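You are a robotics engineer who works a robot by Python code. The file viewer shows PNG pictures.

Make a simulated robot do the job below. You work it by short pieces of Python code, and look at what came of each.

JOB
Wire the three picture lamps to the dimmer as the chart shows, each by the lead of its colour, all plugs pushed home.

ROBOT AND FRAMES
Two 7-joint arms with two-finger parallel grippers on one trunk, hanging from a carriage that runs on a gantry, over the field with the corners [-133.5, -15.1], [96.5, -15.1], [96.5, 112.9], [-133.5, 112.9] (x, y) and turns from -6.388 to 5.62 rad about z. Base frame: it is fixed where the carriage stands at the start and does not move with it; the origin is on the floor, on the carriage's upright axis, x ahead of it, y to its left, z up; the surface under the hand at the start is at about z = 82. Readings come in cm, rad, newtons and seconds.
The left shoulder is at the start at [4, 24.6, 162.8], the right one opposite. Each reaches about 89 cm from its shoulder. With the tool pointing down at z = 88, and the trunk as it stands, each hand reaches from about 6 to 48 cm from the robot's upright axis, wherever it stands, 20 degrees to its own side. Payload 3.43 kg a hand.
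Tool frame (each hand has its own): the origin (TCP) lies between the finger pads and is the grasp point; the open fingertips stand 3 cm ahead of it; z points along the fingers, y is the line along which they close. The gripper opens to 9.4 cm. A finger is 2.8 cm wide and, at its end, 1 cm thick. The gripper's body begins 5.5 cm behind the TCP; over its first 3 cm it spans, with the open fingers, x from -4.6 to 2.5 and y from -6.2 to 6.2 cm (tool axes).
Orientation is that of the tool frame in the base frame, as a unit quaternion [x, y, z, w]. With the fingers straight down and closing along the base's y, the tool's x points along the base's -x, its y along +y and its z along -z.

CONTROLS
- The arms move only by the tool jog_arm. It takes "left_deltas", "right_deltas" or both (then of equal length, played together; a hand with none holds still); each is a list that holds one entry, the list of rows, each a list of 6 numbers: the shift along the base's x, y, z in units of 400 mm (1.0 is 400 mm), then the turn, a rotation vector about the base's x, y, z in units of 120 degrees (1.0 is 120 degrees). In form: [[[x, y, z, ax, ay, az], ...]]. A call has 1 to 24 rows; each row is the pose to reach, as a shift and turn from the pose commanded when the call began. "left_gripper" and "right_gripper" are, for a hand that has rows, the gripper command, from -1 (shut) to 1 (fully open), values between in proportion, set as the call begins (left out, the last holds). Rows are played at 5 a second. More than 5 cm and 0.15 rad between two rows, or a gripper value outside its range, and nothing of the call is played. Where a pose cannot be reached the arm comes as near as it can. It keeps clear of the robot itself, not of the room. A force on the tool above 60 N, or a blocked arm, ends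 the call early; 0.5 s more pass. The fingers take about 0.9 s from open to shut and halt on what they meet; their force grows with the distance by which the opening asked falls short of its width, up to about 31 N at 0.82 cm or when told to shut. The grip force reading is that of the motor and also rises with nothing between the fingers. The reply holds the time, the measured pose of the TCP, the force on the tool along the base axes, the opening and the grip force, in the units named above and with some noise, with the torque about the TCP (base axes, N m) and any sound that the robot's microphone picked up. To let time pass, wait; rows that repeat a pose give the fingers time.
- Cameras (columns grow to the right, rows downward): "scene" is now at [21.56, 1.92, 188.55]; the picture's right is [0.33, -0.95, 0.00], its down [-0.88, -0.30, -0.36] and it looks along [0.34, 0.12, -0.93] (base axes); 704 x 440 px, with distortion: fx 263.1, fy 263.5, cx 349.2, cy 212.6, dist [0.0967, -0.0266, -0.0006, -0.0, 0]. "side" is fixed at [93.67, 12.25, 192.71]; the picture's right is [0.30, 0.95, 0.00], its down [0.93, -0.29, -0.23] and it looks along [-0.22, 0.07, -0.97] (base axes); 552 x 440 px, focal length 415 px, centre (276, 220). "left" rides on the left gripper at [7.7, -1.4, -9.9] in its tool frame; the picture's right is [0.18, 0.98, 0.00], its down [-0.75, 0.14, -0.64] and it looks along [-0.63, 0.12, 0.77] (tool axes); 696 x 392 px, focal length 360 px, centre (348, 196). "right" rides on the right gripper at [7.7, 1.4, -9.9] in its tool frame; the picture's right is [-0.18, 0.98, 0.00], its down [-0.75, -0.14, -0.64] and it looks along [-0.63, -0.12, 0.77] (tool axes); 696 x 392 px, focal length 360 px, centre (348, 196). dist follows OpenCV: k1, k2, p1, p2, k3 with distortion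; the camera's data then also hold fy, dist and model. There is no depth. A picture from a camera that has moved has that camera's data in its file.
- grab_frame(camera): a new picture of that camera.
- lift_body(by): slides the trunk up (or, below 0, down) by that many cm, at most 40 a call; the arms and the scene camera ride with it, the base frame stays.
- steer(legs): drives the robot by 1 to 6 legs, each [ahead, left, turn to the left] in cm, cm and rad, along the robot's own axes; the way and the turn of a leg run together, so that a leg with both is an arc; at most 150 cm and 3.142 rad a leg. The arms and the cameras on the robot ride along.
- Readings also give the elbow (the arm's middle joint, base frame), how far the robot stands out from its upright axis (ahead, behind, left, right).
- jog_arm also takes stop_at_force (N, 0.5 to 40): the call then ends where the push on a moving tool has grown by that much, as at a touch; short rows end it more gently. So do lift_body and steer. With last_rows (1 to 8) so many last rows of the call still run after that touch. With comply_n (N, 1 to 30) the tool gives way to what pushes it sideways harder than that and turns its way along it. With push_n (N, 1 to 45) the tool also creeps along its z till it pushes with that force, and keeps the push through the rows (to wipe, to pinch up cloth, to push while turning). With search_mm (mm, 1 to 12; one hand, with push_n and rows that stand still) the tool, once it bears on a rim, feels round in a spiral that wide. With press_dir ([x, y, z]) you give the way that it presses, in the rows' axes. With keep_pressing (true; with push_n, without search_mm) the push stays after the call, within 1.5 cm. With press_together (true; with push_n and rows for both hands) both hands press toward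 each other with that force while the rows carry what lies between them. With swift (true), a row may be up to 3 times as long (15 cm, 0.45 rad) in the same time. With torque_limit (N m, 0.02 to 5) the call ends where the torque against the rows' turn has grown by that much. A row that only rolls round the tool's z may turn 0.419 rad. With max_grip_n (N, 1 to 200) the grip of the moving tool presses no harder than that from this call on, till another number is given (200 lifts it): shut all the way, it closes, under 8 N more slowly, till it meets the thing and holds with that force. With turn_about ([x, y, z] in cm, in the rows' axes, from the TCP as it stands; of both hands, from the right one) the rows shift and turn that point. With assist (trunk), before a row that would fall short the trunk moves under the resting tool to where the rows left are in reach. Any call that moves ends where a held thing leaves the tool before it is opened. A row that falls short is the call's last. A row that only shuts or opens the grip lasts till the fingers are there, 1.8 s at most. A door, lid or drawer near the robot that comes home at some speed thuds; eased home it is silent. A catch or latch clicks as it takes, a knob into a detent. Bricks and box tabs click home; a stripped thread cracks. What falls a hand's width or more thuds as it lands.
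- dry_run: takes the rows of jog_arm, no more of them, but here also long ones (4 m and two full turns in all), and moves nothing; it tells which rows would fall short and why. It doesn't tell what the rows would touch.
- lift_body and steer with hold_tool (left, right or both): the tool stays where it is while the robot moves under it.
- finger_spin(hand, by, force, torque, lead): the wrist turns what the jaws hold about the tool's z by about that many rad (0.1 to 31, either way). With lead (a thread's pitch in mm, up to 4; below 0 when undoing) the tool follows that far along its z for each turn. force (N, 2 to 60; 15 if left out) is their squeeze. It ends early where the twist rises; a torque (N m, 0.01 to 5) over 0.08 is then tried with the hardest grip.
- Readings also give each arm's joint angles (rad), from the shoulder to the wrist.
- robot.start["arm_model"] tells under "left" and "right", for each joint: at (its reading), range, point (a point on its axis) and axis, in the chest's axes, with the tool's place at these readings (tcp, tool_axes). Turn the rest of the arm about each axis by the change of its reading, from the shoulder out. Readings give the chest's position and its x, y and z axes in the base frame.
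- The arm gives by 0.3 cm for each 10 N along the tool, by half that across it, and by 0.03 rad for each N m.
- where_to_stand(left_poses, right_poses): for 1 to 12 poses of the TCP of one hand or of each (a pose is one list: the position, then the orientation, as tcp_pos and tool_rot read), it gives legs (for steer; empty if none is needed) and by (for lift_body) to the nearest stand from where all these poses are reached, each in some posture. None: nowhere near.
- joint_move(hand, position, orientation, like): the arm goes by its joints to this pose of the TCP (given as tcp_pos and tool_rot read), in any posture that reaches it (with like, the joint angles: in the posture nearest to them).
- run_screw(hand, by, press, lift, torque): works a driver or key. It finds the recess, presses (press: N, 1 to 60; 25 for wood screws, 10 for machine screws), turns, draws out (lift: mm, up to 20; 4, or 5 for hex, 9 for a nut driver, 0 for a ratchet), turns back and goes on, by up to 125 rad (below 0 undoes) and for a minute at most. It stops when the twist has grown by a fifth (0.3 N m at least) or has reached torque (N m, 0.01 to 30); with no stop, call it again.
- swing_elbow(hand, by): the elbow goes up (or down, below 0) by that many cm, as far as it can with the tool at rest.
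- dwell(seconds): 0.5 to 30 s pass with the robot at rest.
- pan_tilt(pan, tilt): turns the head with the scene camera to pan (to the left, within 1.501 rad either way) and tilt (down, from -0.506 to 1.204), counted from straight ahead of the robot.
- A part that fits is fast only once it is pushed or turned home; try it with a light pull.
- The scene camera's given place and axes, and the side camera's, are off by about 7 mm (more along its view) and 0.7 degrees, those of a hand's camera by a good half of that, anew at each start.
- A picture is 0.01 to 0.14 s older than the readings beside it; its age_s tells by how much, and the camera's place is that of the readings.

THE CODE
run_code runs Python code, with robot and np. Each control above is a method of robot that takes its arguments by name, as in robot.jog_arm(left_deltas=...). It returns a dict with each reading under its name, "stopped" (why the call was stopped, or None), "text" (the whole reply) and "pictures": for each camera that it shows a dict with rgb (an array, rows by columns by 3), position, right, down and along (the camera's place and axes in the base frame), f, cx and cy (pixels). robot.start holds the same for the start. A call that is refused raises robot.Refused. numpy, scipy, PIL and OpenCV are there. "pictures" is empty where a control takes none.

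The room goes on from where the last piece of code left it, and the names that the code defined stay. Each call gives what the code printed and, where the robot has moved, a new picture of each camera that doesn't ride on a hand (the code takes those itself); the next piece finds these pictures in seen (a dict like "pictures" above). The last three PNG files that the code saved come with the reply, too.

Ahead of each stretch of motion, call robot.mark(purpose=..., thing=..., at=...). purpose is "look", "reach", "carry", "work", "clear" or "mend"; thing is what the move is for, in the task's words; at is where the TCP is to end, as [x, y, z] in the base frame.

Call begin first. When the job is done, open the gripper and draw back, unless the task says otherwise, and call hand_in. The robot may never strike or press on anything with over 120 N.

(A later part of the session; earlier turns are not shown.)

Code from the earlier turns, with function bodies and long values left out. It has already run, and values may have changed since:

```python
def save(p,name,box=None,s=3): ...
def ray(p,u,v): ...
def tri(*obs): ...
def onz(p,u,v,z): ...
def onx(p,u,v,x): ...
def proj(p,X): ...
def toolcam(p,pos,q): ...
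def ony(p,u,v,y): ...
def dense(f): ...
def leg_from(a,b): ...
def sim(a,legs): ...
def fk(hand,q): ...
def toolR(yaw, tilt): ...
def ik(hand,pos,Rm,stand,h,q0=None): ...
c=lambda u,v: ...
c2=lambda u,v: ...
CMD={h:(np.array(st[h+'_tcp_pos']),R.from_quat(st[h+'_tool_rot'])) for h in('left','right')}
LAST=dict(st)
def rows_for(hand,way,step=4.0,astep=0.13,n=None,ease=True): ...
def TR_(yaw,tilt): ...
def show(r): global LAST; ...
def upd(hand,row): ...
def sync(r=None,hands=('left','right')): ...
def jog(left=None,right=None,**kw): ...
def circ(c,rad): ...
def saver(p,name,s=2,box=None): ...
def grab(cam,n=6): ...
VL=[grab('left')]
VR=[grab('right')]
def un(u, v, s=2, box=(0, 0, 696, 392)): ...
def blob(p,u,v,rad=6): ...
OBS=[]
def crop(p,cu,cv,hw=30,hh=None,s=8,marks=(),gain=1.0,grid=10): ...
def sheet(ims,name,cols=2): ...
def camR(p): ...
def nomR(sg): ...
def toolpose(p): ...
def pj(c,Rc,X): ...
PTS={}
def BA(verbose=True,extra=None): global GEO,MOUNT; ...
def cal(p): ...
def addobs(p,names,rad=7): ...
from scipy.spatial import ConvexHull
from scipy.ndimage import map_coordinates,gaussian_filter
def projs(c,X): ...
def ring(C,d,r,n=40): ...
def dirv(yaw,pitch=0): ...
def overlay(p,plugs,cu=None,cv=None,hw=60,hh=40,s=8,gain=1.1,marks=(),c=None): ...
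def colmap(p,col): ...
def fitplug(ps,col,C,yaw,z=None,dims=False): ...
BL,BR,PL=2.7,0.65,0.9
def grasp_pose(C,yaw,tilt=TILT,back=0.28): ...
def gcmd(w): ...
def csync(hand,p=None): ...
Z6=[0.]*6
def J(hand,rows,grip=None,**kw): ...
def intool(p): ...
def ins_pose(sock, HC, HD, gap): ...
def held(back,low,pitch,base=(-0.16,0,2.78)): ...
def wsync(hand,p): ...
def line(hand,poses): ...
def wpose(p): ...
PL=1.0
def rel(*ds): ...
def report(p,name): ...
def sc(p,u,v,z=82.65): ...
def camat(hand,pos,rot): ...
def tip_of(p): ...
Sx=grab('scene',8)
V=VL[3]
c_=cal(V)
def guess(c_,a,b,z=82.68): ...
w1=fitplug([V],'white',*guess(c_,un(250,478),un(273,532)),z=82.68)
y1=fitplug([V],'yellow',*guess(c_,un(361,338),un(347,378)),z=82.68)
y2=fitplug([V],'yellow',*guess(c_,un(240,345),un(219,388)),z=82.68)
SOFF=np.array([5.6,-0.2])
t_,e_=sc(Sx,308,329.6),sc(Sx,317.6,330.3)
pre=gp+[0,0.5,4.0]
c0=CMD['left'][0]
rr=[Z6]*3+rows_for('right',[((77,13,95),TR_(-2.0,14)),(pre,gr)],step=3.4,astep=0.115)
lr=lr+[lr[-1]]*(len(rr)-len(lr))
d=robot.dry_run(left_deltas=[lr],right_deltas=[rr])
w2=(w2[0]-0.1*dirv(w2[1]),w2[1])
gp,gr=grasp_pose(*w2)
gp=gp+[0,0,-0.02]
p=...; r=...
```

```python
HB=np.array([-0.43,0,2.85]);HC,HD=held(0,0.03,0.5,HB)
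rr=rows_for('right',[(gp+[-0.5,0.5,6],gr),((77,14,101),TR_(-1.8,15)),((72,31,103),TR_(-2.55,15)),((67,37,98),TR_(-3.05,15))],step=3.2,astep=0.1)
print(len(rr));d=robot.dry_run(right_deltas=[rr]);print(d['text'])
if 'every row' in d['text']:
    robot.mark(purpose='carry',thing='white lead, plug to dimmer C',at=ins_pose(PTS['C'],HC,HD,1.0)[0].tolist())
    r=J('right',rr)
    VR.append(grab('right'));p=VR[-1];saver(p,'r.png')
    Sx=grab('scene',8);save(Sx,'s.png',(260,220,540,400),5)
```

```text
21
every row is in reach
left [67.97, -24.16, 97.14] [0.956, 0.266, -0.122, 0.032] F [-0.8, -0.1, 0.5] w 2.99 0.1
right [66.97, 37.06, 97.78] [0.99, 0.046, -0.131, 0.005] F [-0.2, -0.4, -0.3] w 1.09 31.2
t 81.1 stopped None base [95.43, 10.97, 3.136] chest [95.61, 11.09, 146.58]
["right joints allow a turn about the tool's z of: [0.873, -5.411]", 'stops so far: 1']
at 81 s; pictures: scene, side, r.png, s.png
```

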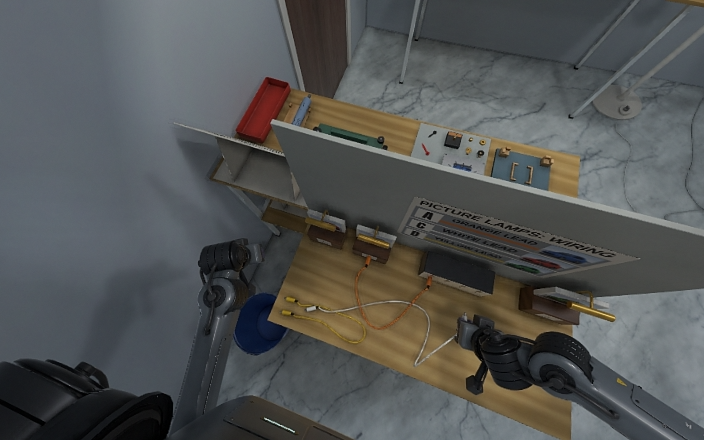

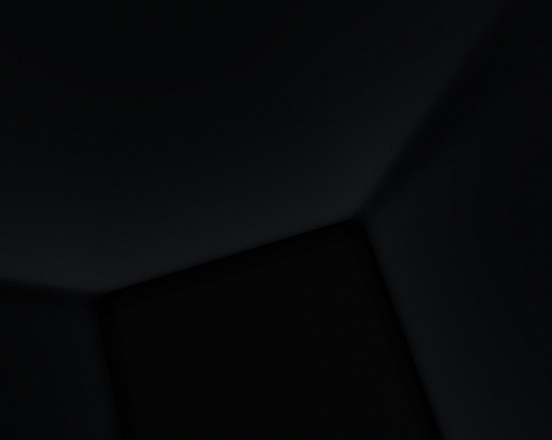

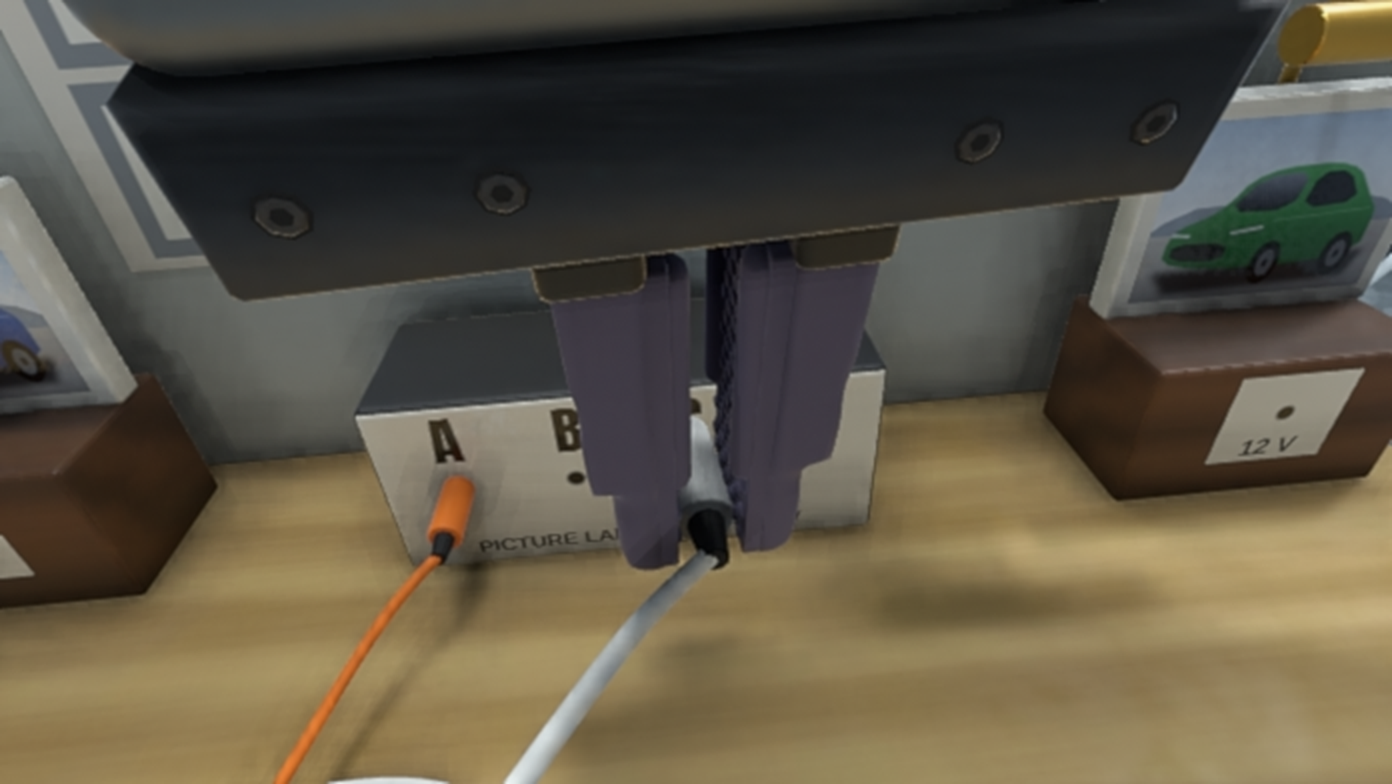

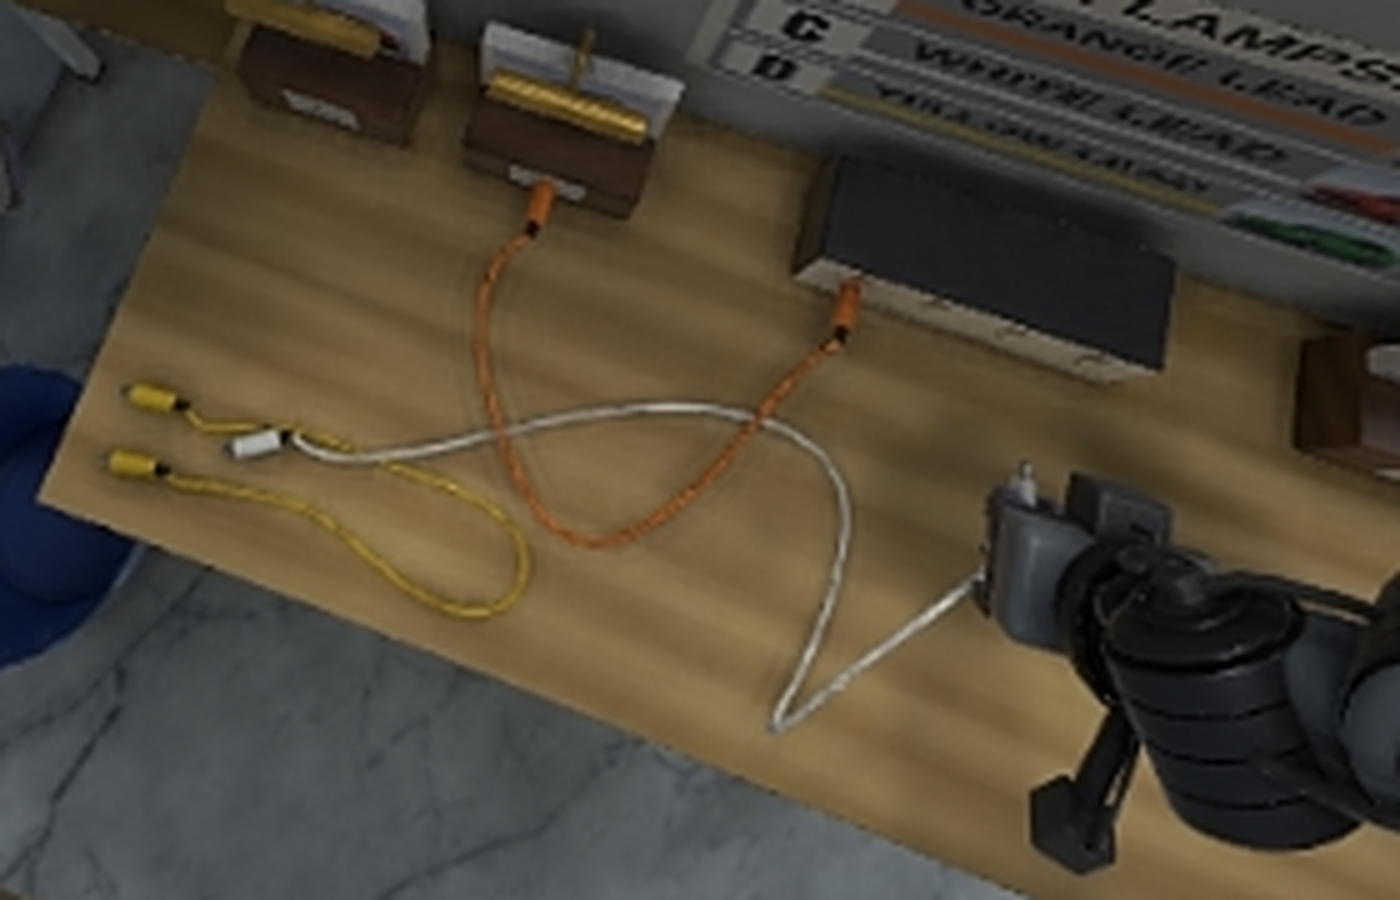

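```python
addobs(p,['B','green'],rad=8);BA(False)
ip,ir=ins_pose(PTS['C'],HC,HD,0.9);print(ip)
rr=rows_for('right',[((62.3,37.25,91),ir),(ip,ir)],step=1.8);rr+=[rr[-1]]
r=J('right',rr)
VR.append(grab('right'));p=VR[-1];saver(p,'r.png')
print([proj(cal(p),PTS[n]) for n in 'BD'])
overlay(p,[(HC,HD)],hw=60,hh=60,s=8,gain=1.3,c=intool(p),marks=[proj(cal(p),PTS['C'])]).save('a.png');report(p,'C')
```

```text
B pred [405.95 151.81] seen [402.9  153.48]
green pred [ 52.88 184.12] seen [ 52.84 185.06]
[59.46 37.25 89.07]
left [67.97, -24.14, 97.13] [0.956, 0.266, -0.122, 0.032] F [-0.2, 0.2, 0.0] w 2.99 0.0
right [59.5, 37.19, 89.04] [0.992, 0.003, -0.128, -0.001] F [-0.4, -0.5, -1.0] w 1.09 31.2
t 83.2 stopped None base [95.43, 10.98, 3.136] chest [95.61, 11.1, 146.6]
["right joints allow a turn about the tool's z of: [3.491, -5.411]", 'stops so far: 1']
[array([448.37, 181.  ]), array([263.97, 206.84])]
tcp [59.33 37.01 89.05] cmd [59.46 37.25 89.07] tip [55.84 36.99 86.39] C [55.08 37.25 86.39] dir [-1.   -0.01  0.01]
at 83 s; pictures: scene, side, r.png, a.png
```

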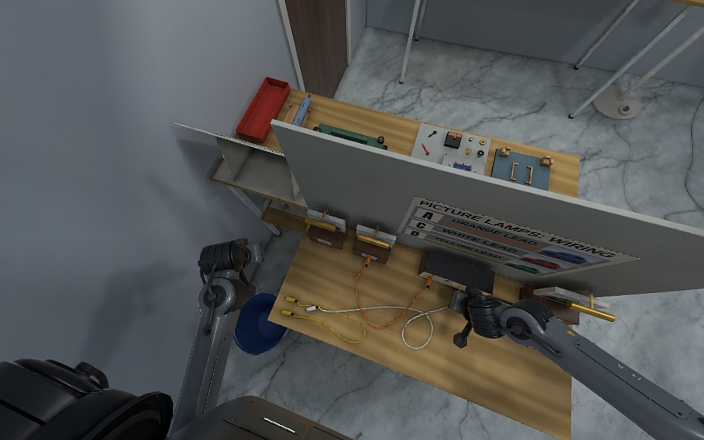

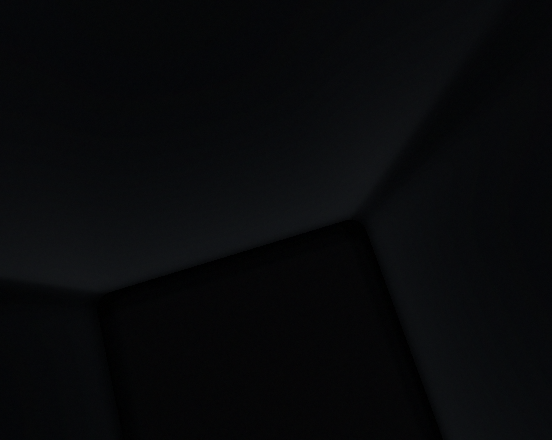

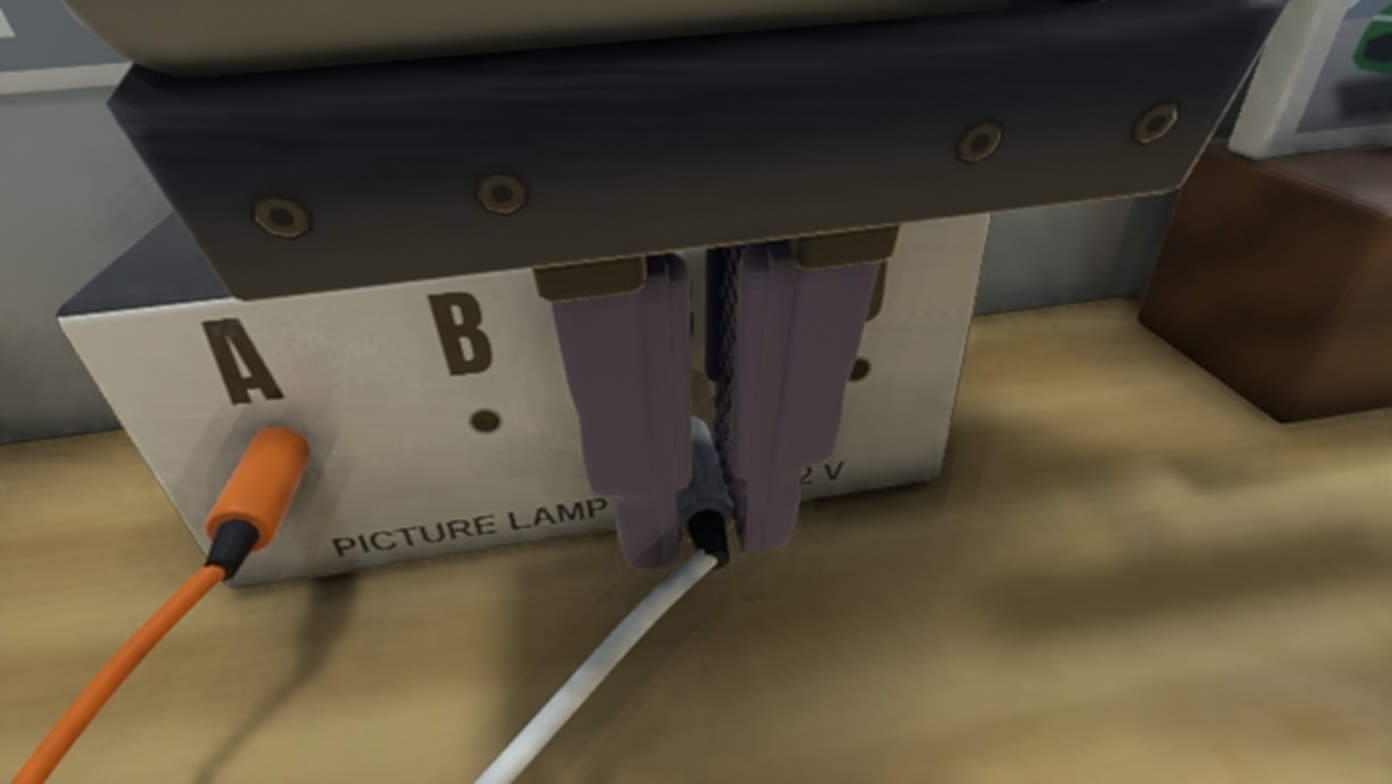

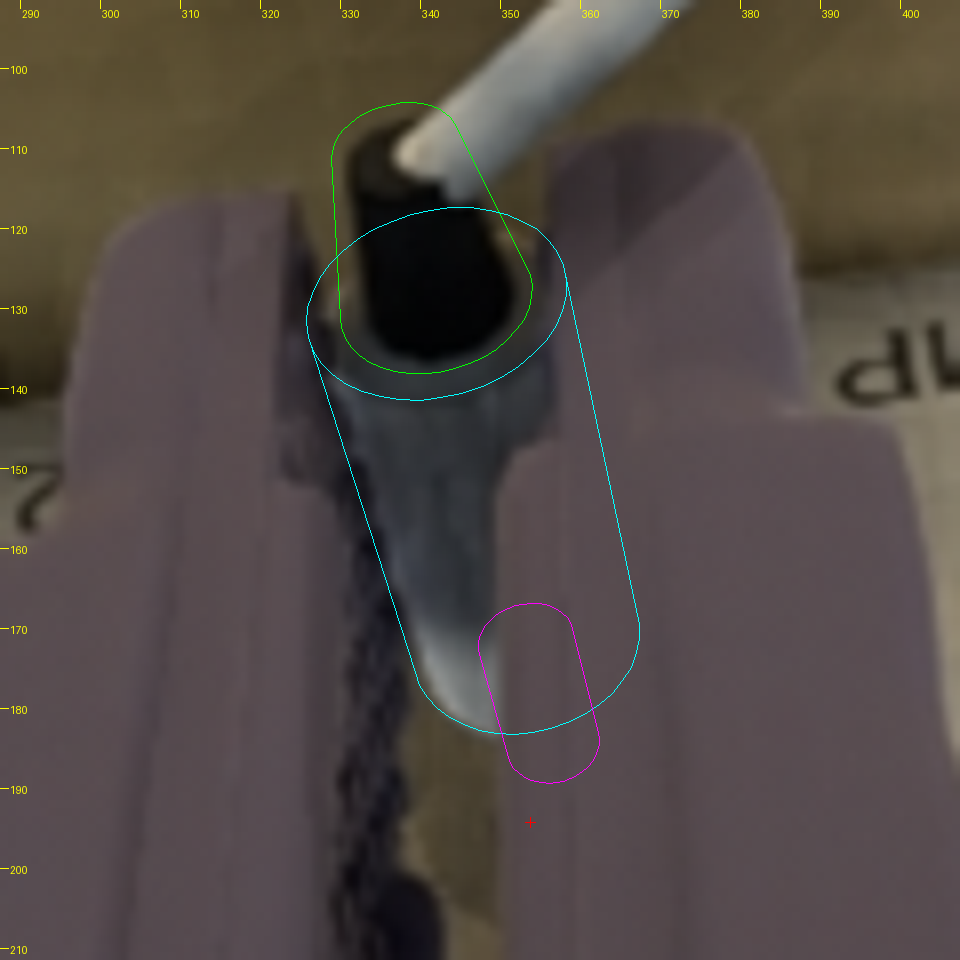

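```python
OBS=[o for o in OBS if not(o[0] is VR[-2] and o[1]=='B')]
o=blob(p,*un(485,420),rad=11);OBS.append((p,'B',o));print(o);BA();report(p,'C')
print('D check',proj(cal(p),PTS['D']),un(858,369))
sheet([overlay(p,[(PTS['A']+[BL/2,0,0],dirv(np.pi))],hw=50,hh=50,s=7,gain=1.2),crop(p,*proj(cal(p),PTS['D']),20,20,14,[proj(cal(p),PTS['D'])],1.5)],'a.png')
```

```text
(452.7058501475748, 180.82745983740324)
cost 52.1 mountL [ 0.01 -0.26  0.02] [0.2  0.13 0.15] mountR [ 0.11  0.04 -0.02] [-0.05 -0.39 -0.07] geo [ 1.38  2.99  0.05  2.4  -6.32  3.94  2.17]
rms px finger 0.58 screws 0.49 pts 0.10 max 0.26
red [55.25 -8.16 86.49] [0.05 0.05 0.08]
blue [55.23  7.85 86.52] [0.06 0.04 0.09]
A [55.18 27.96 86.47] [0.08 0.03 0.11]
B [55.18 32.56 86.45] [0.06 0.02 0.08]
C [55.17 37.17 86.44] [0.06 0.03 0.08]
D [55.16 41.78 86.44] [0.06 0.04 0.08]
green [55.18 61.84 86.48] [0.08 0.06 0.1 ]
tcp [59.33 37.06 89.04] cmd [59.46 37.25 89.07] tip [55.83 37.05 86.38] C [55.17 37.17 86.44] dir [-1.   -0.    0.01]
D check [266.19 206.58] (266.25, 206.75)
at 83 s; pictures: a.png
```

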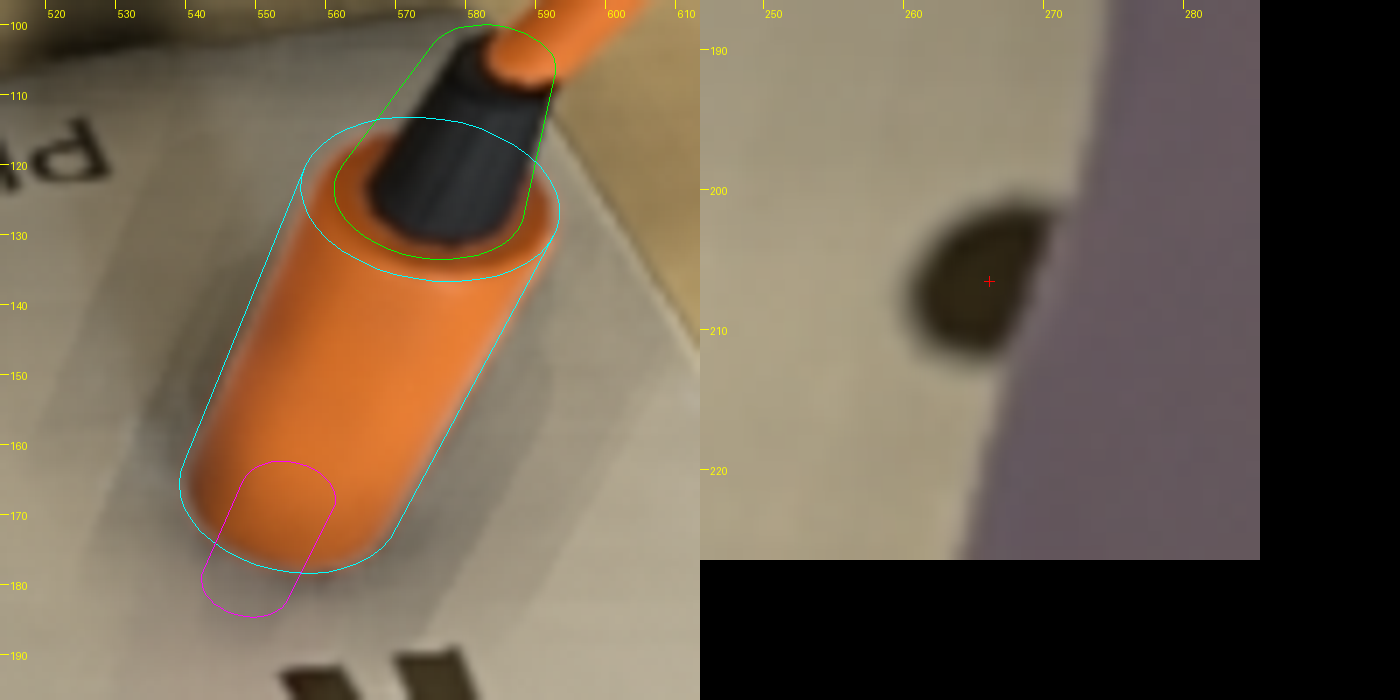

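```python
dl=PTS['C']+[0.25,0,0.02]-tip_of(p);print(dl)
robot.mark(purpose='work',thing='white plug into dimmer C',at=ins_pose(PTS['C'],HC,HD,-PL)[0].tolist())
r=J('right',rel(dl*[.5,.8,.8],dl),stop_at_force=5)
VR.append(grab('right'));p=VR[-1];addobs(p,['B'],rad=11);BA(False);report(p,'C')
e=PTS['C']-tip_of(p)
if np.hypot(e[1],e[2])<0.2:
    r=J('right',[Z6]*2,push_n=15,search_mm=3,press_dir=[-1,0,0])
    VR.append(grab('right'));p=VR[-1];addobs(p,['B'],rad=11);BA(False);report(p,'C')
    overlay(p,[(HC,HD)],hw=50,hh=60,s=7,gain=1.4,c=intool(p),marks=[proj(cal(p),PTS['C'])]).save('a.png')
```

```text
[-0.42  0.12  0.08]
left [67.95, -24.15, 97.14] [0.956, 0.266, -0.122, 0.032] F [1.0, -0.5, -0.6] w 2.99 0.0
right [58.95, 37.14, 89.0] [0.992, 0.003, -0.128, -0.001] F [0.4, 0.8, 0.4] w 1.09 31.2
t 84.0 stopped None base [95.43, 10.97, 3.136] chest [95.6, 11.09, 146.6]
["right joints allow a turn about the tool's z of: [3.491, -5.411]", 'stops so far: 1']
B pred [459.21 172.95] seen [456.04 174.13]
tcp [58.93 37.27 89.11] cmd [59.05 37.37 89.15] tip [55.43 37.26 86.46] C [55.14 37.2  86.43] dir [-1.   -0.01  0.01]
left [68.02, -24.16, 97.2] [0.956, 0.266, -0.122, 0.032] F [0.1, -0.7, 0.5] w 2.99 0.1
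right [57.89, 37.33, 89.39] [0.995, 0.005, -0.102, 0.002] F [2.7, -0.6, -0.5] w 1.09 30.9
t 87.2 stopped stopped in row 2 (right hand): it sank and bears again, or is held from two sides; the commanded pose is now the measured one base [95.42, 10.97, 3.136] chest [95.64, 11.09, 146.6]
["right joints allow a turn about the tool's z of: [3.491, -5.585]", 'the right tool went since the first touch: [-0.93, -0.03, 0.21]', 'heard: snap', 'stops so far: 1', 'stopped in row 2 (right hand): it sank and bears again, or is held from two sides; the commanded pose is now the measured one']
B pred [455.84 158.65] seen [456.22 158.67]
tcp [57.81 37.25 89.39] cmd [57.89 37.33 89.39] tip [54.46 37.21 86.55] C [55.14 37.2  86.43] dir [-1.   -0.01 -0.05]
at 87 s; pictures: scene, side, a.png
```

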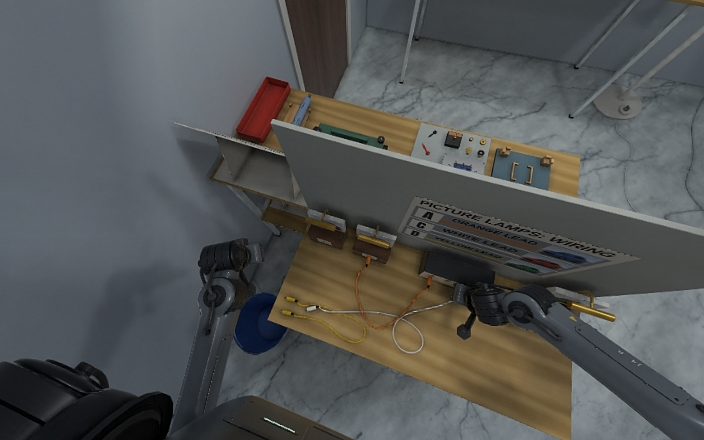

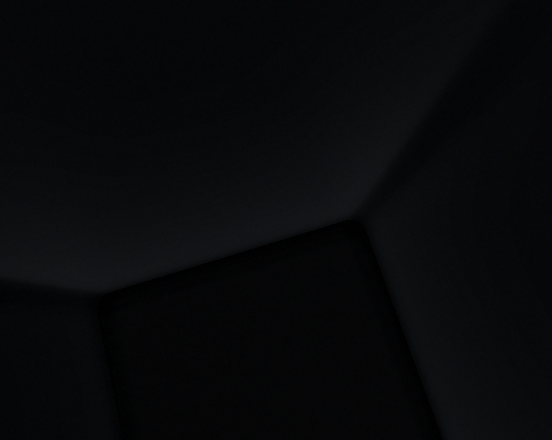

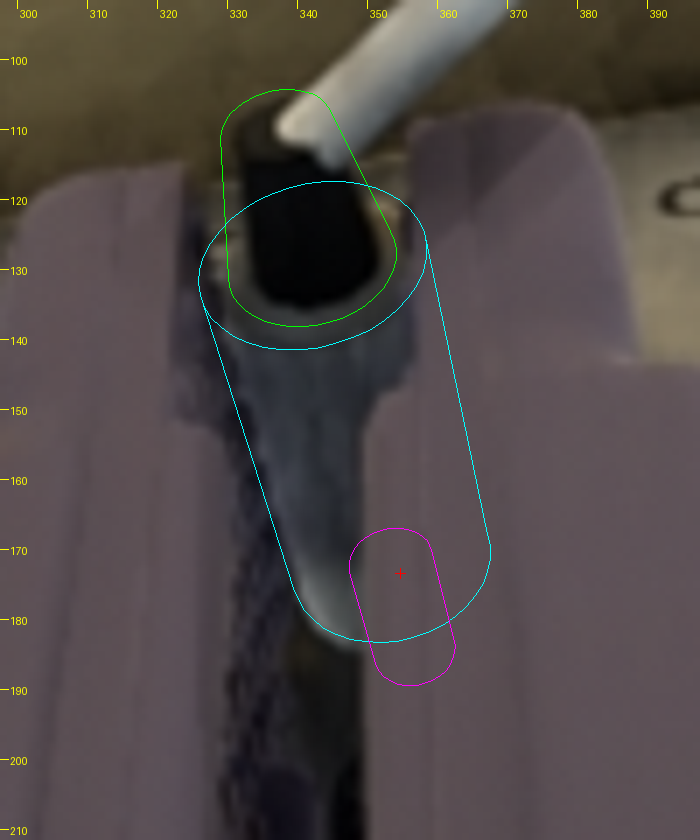

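```python
robot.mark(purpose='work',thing='white plug in dimmer C, light pull',at=(CMD['right'][0]+[0.3,0,0]).tolist())
r=J('right',rel((0.15,0,-.02),(0.3,0,-.06),(0.3,0,-.06),(0.3,0,-.06)))
p=grab('right');print(np.round(blob(p,456.2,158.7,rad=11),2))
Sx=grab('scene',8);save(Sx,'s.png',(260,220,540,400),5)
sheet([crop(Sx,315,312,40,30,14,[proj(Sx,w1[0])+SOFF],gain=1.5)],'a.png',1)
```

```text
left [67.95, -24.2, 97.26] [0.956, 0.266, -0.122, 0.032] F [-0.3, -1.0, 0.0] w 2.99 0.1
right [57.91, 37.32, 89.38] [0.994, 0.004, -0.105, 0.001] F [0.7, -0.8, 0.4] w 1.09 30.8
t 88.0 stopped None base [95.43, 10.97, 3.136] chest [95.61, 11.09, 146.6]
["right joints allow a turn about the tool's z of: [3.491, -5.585]", 'stops so far: 1']
[456.2  158.62]
at 88 s; pictures: scene, side, s.png, a.png
```

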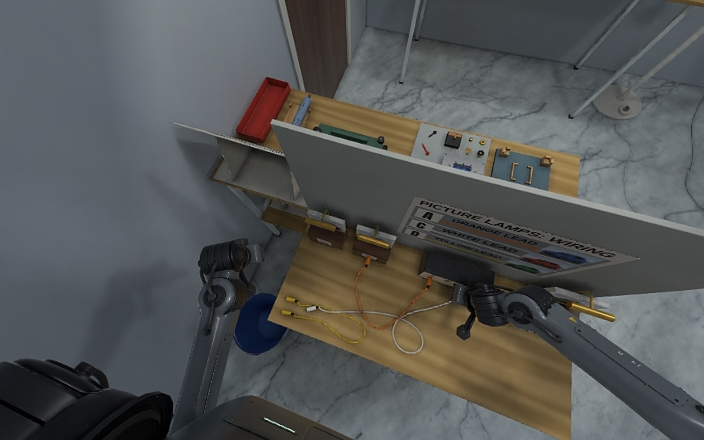

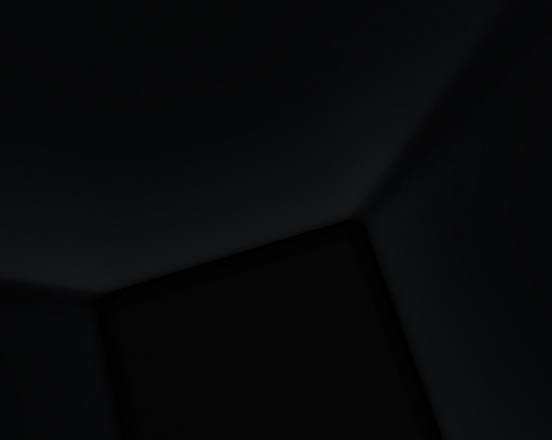

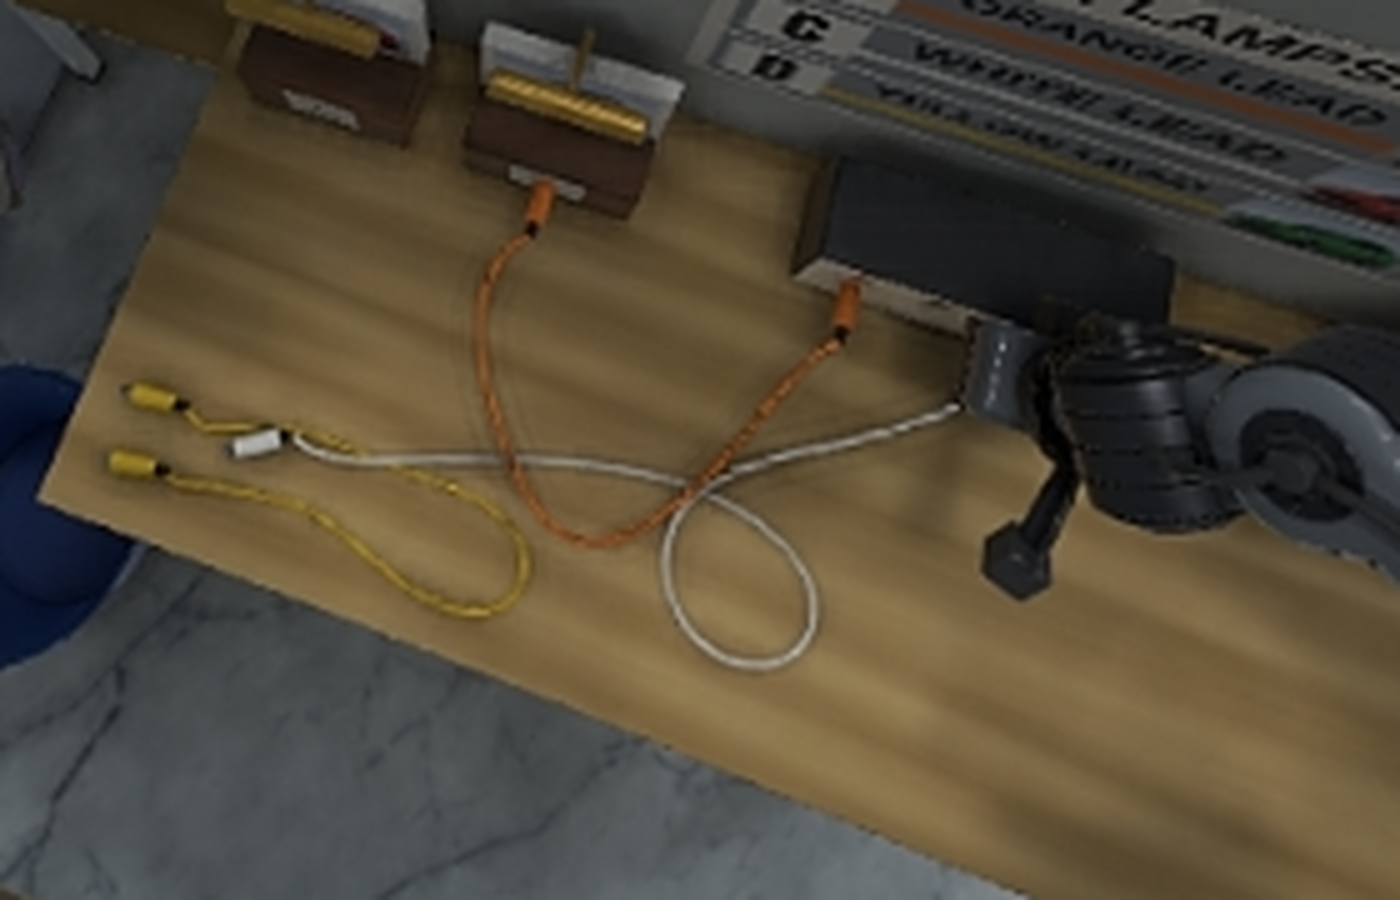

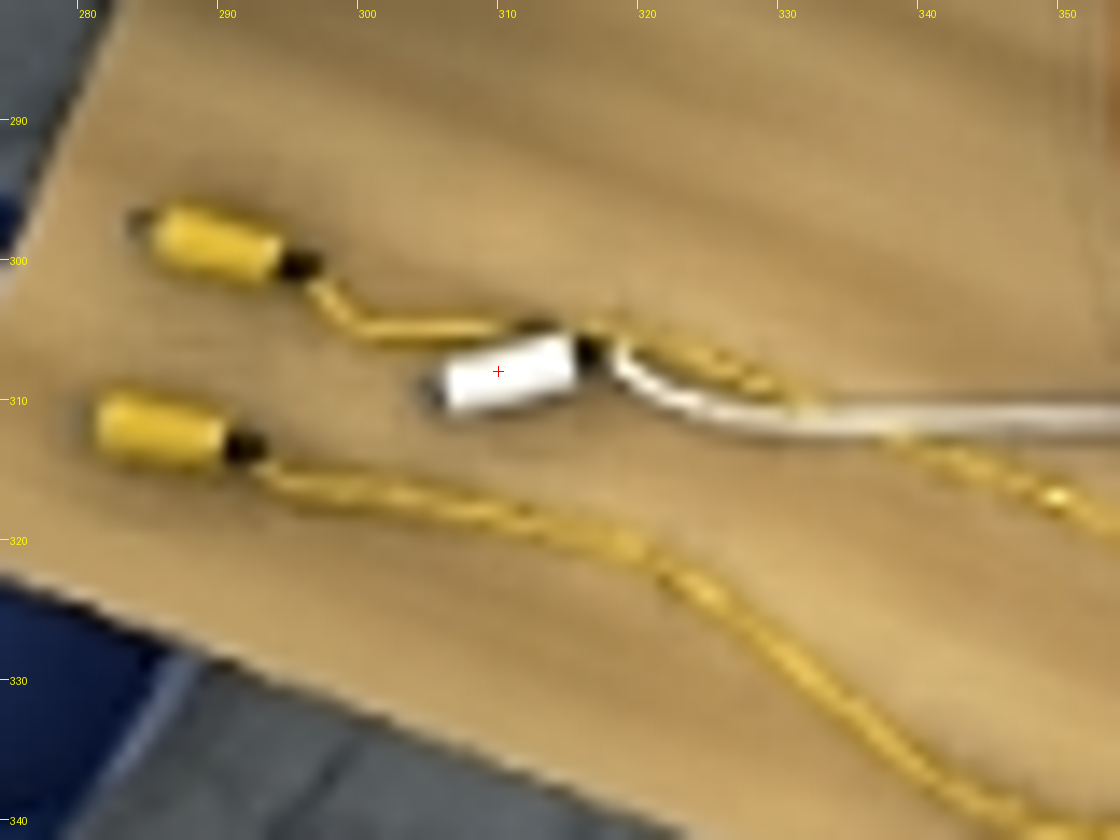

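```python
r=J('right',rel((0.15,0,0),(0.28,0,0),(0.28,0,0),(0.28,0,0)))
p=grab('right');print(np.round(blob(p,456.2,158.7,rad=11),2))
VW=[v for v in VR if abs(v['tcp'][0]-81.42)<.1][0]
from scipy.optimize import minimize
def fit3(ps,col,C,yaw,pitch=0,fixz=None):
    ms=[(cal(p),gaussian_filter(colmap(p,col),.6)) for p in ps]
    def cost(x):
        Cc=x[:3];d=dirv(x[3],x[4]);tot=0
        for c,m in ms:
            uv=projs(c,np.vstack([ring(Cc-2.65/2*d,d,.62),ring(Cc+2.65/2*d,d,.62)]));h=uv[ConvexHull(uv).vertices]
            e=np.roll(h,-1,0)-h;ln=np.linalg.norm(e,axis=1);cum=np.r_[0,np.cumsum(ln)];t=np.linspace(0,cum[-1],160,endpoint=False);i=np.searchsorted(cum,t,'right')-1
            q=h[i]+e[i]*((t-cum[i])/ln[i])[:,None];n=np.c_[e[i,1],-e[i,0]]/ln[i,None]
            f=lambda q:map_coordinates(m,[q[:,1],q[:,0]],order=1,mode='nearest')
            for k in(.8,1.6,3):tot-=np.mean(f(q-k*n)-f(q+k*n))
        return tot/3/len(ms)
    x0=np.r_[C,yaw,pitch];s=minimize(cost,x0,method='Nelder-Mead',options=dict(initial_simplex=np.vstack([x0,x0+np.diag([.15,.15,.1,.06,.06])]),xatol=1e-3,fatol=1e-5,maxiter=2500))
    print(np.array2string(s.x,precision=3),round(s.fun,2));return s.x
x=fit3([VL[3],VW],'white',w1[0],w1[1])
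sheet([overlay(v,[(x[:3],dirv(x[3],x[4]))],hw=55,hh=55,s=7) for v in(VL[3],VW)],'a.png')
d_=dirv(x[3]);n_=np.array([-d_[1],d_[0],0])
for v,pts in((VL[3],[(545,105),(542,120),(542,135),(544,150),(546,165),(543,178)]),(VW,[un(888,447),un(905,470),un(922,490),un(985,580),un(1000,625)])):
    for uv in pts:
        q=onz(cal(v),*uv,82.27)-x[:3];print('along %.2f side %.2f'%(q@d_,q@n_))
```

```text
left [67.87, -24.24, 97.3] [0.956, 0.266, -0.123, 0.032] F [-0.5, -0.2, -0.1] w 2.99 0.0
right [57.92, 37.32, 89.36] [0.994, 0.003, -0.106, 0.001] F [-4.8, -0.2, -2.1] w 1.09 30.6
t 88.9 stopped None base [95.43, 10.97, 3.136] chest [95.51, 10.93, 146.57]
["right joints allow a turn about the tool's z of: [3.491, -5.585]", 'stops so far: 1']
[456.17 158.54]
[76.23  -4.976 82.69  -1.018 -0.036] -0.67
along -2.73 side -0.27
along -1.75 side -0.65
along -0.59 side -0.93
along 0.74 side -1.14
along 2.20 side -1.38
along 3.44 side -1.84
along 2.65 side -1.60
along 1.54 side -1.33
along 0.60 side -1.17
along -2.73 side -0.25
along -3.90 side 0.45
at 89 s; pictures: scene, side, a.png
```

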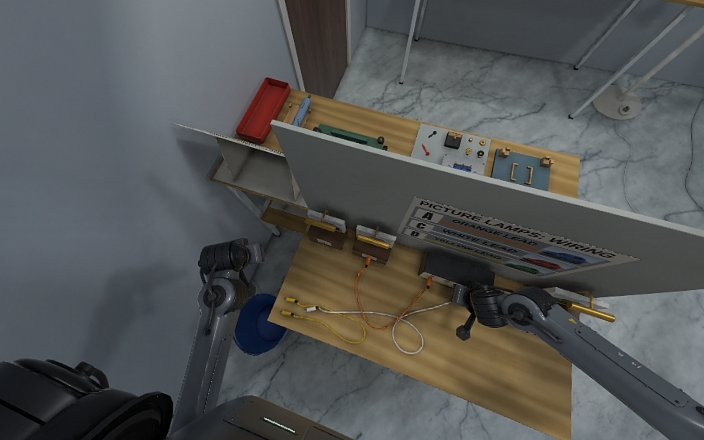

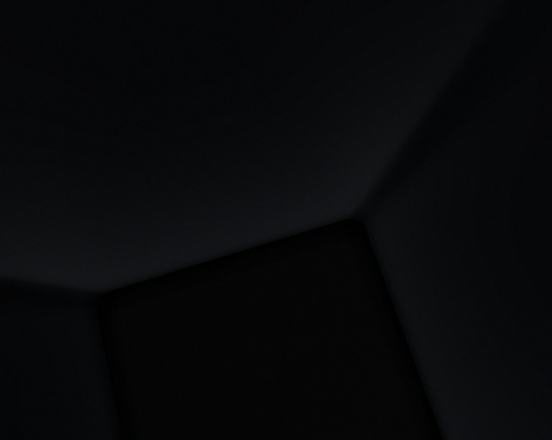

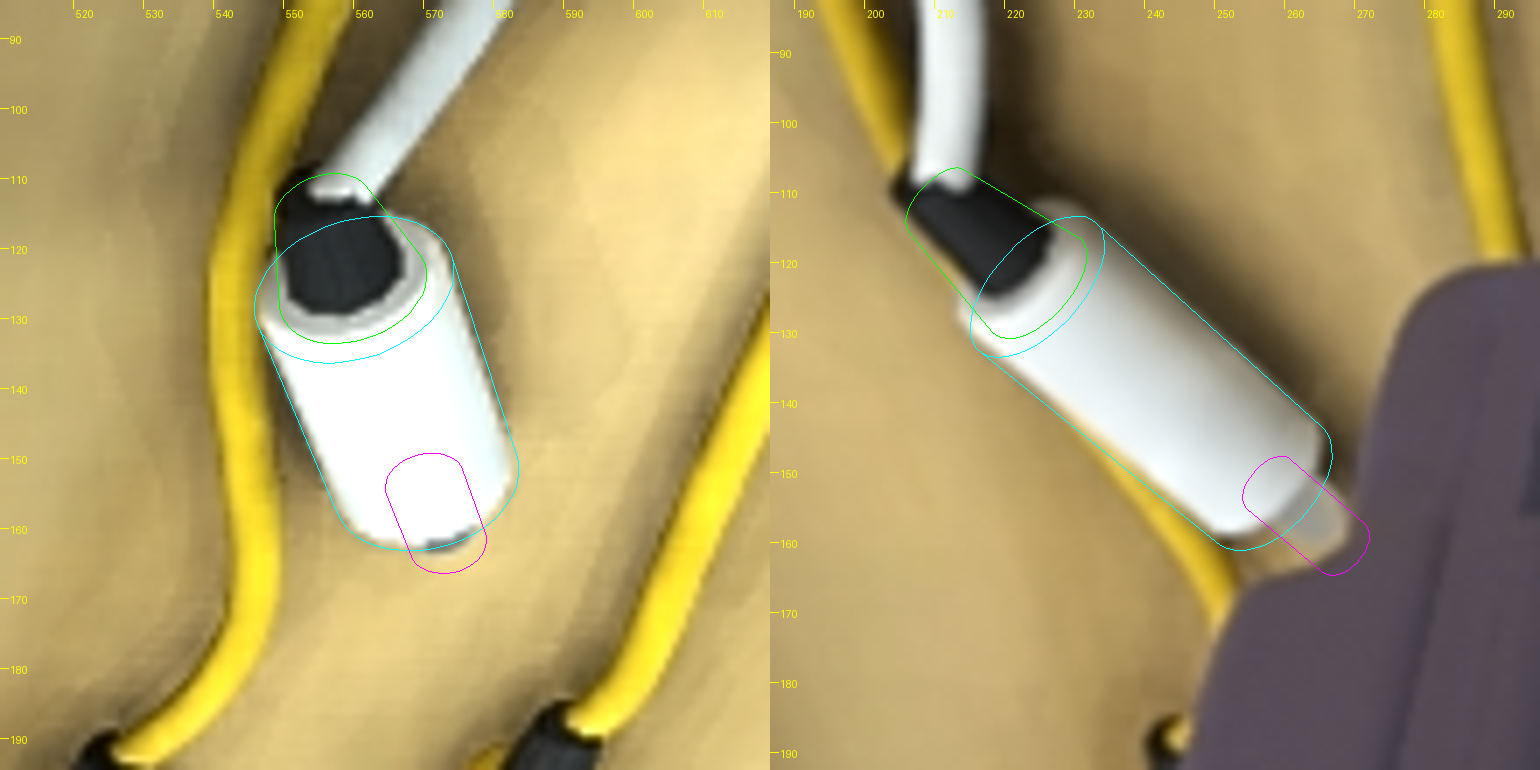

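```python
w1=(np.array([76.2,-4.9,82.69]),-1.02)
gp,gr=grasp_pose(*w1,tilt=14);pre=gp-0.5*dirv(w1[1])+[0,0,4.0]
c0=CMD['right'][0]
rr=rows_for('right',[(c0+[1.0,0,2.8],CMD['right'][1]),((66,31,96),TR_(np.pi,14))],step=2.2)
lr=rows_for('left',[((73,-12,94),TR_(-1.7,14)),(pre,gr)],step=3.4,astep=0.115)
print(len(lr),len(rr));rr=rr+[rr[-1]]*(len(lr)-len(rr))
d=robot.dry_run(left_deltas=[lr],right_deltas=[rr]);print(d['text'])
print(ik('left',gp,gr.as_matrix(),(95.5,11,np.pi),146.6,LAST['left_joint angles']))
d2=robot.dry_run(left_deltas=[lr+line('left',[(gp,gr)])]);print(d2['text'])
```

```text
15 7
every row is in reach
(array([-0.4 , -0.38, -0.25,  1.64,  1.47, -0.94,  0.88]), np.float64(0.01), np.float64(0.0), array([100.73,  -0.37, 116.66]))
every row is in reach
at 89 s; pictures: scene, side
```

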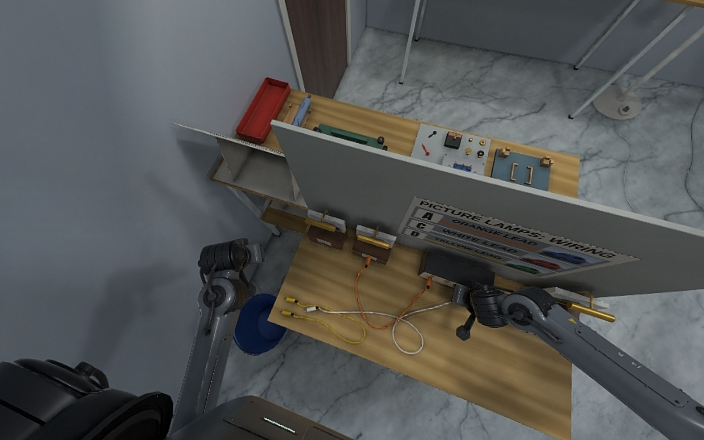

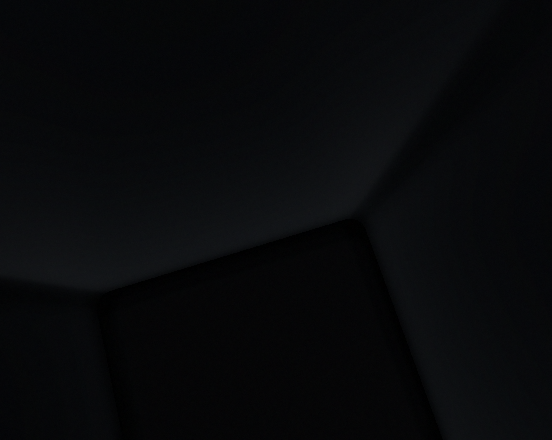

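```python
robot.mark(purpose='clear',thing='white plug in dimmer C',at=[66,31,96])
r=J('right',[Z6],grip=gcmd(3.0))
robot.mark(purpose='reach',thing='white lead, plug for the red car lamp',at=gp.tolist())
r=jog(lr,rr);print(r['left_joint angles'],r['left_elbow'],r['right_elbow'])
VR.append(grab('right'));VL.append(grab('left'));p=VL[-1];print(toolpose(p)[0],CMD['left'][0]);saver(p,'l.png');saver(VR[-1],'r.png')
w1=fitplug([p],'white',*w1,z=82.69)
overlay(p,[(w1[0],dirv(w1[1]))],hw=60,hh=60,s=8).save('a.png')
```

```text
left [67.88, -24.17, 97.29] [0.956, 0.266, -0.122, 0.032] F [-0.1, 0.8, 0.0] w 2.99 0.0
right [57.93, 37.33, 89.35] [0.994, 0.003, -0.107, 0.001] F [-0.1, 0.6, -1.0] w 3.01 0.1
t 90.5 stopped None base [95.43, 10.98, 3.136] chest [95.56, 10.94, 146.57]
["right joints allow a turn about the tool's z of: [3.491, -5.585]", 'stops so far: 1']
left [75.43, -3.78, 89.71] [0.485, 0.865, -0.065, 0.11] F [0.4, 1.0, 0.5] w 2.99 0.1
right [65.68, 30.61, 95.85] [0.992, 0.0, -0.127, 0.0] F [0.1, -0.1, 0.0] w 3.01 0.1
t 94.0 stopped None base [95.43, 10.97, 3.136] chest [95.66, 11.03, 146.73]
["left joints allow a turn about the tool's z of: [6.283, -0.873]", "right joints allow a turn about the tool's z of: [4.014, -5.934]", 'stops so far: 1']
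[-0.052, 0.461, -1.148, 1.862, 1.028, -1.768, 2.26] [91.58, -25.91, 114.91] [75.69, 60.28, 129.86]
[75.52 -3.76 89.71] [75.41 -3.62 89.43]
fit [76.426 -4.9   -1.02 ] -0.66
at 94 s; pictures: scene, side, l.png, r.png, a.png
```

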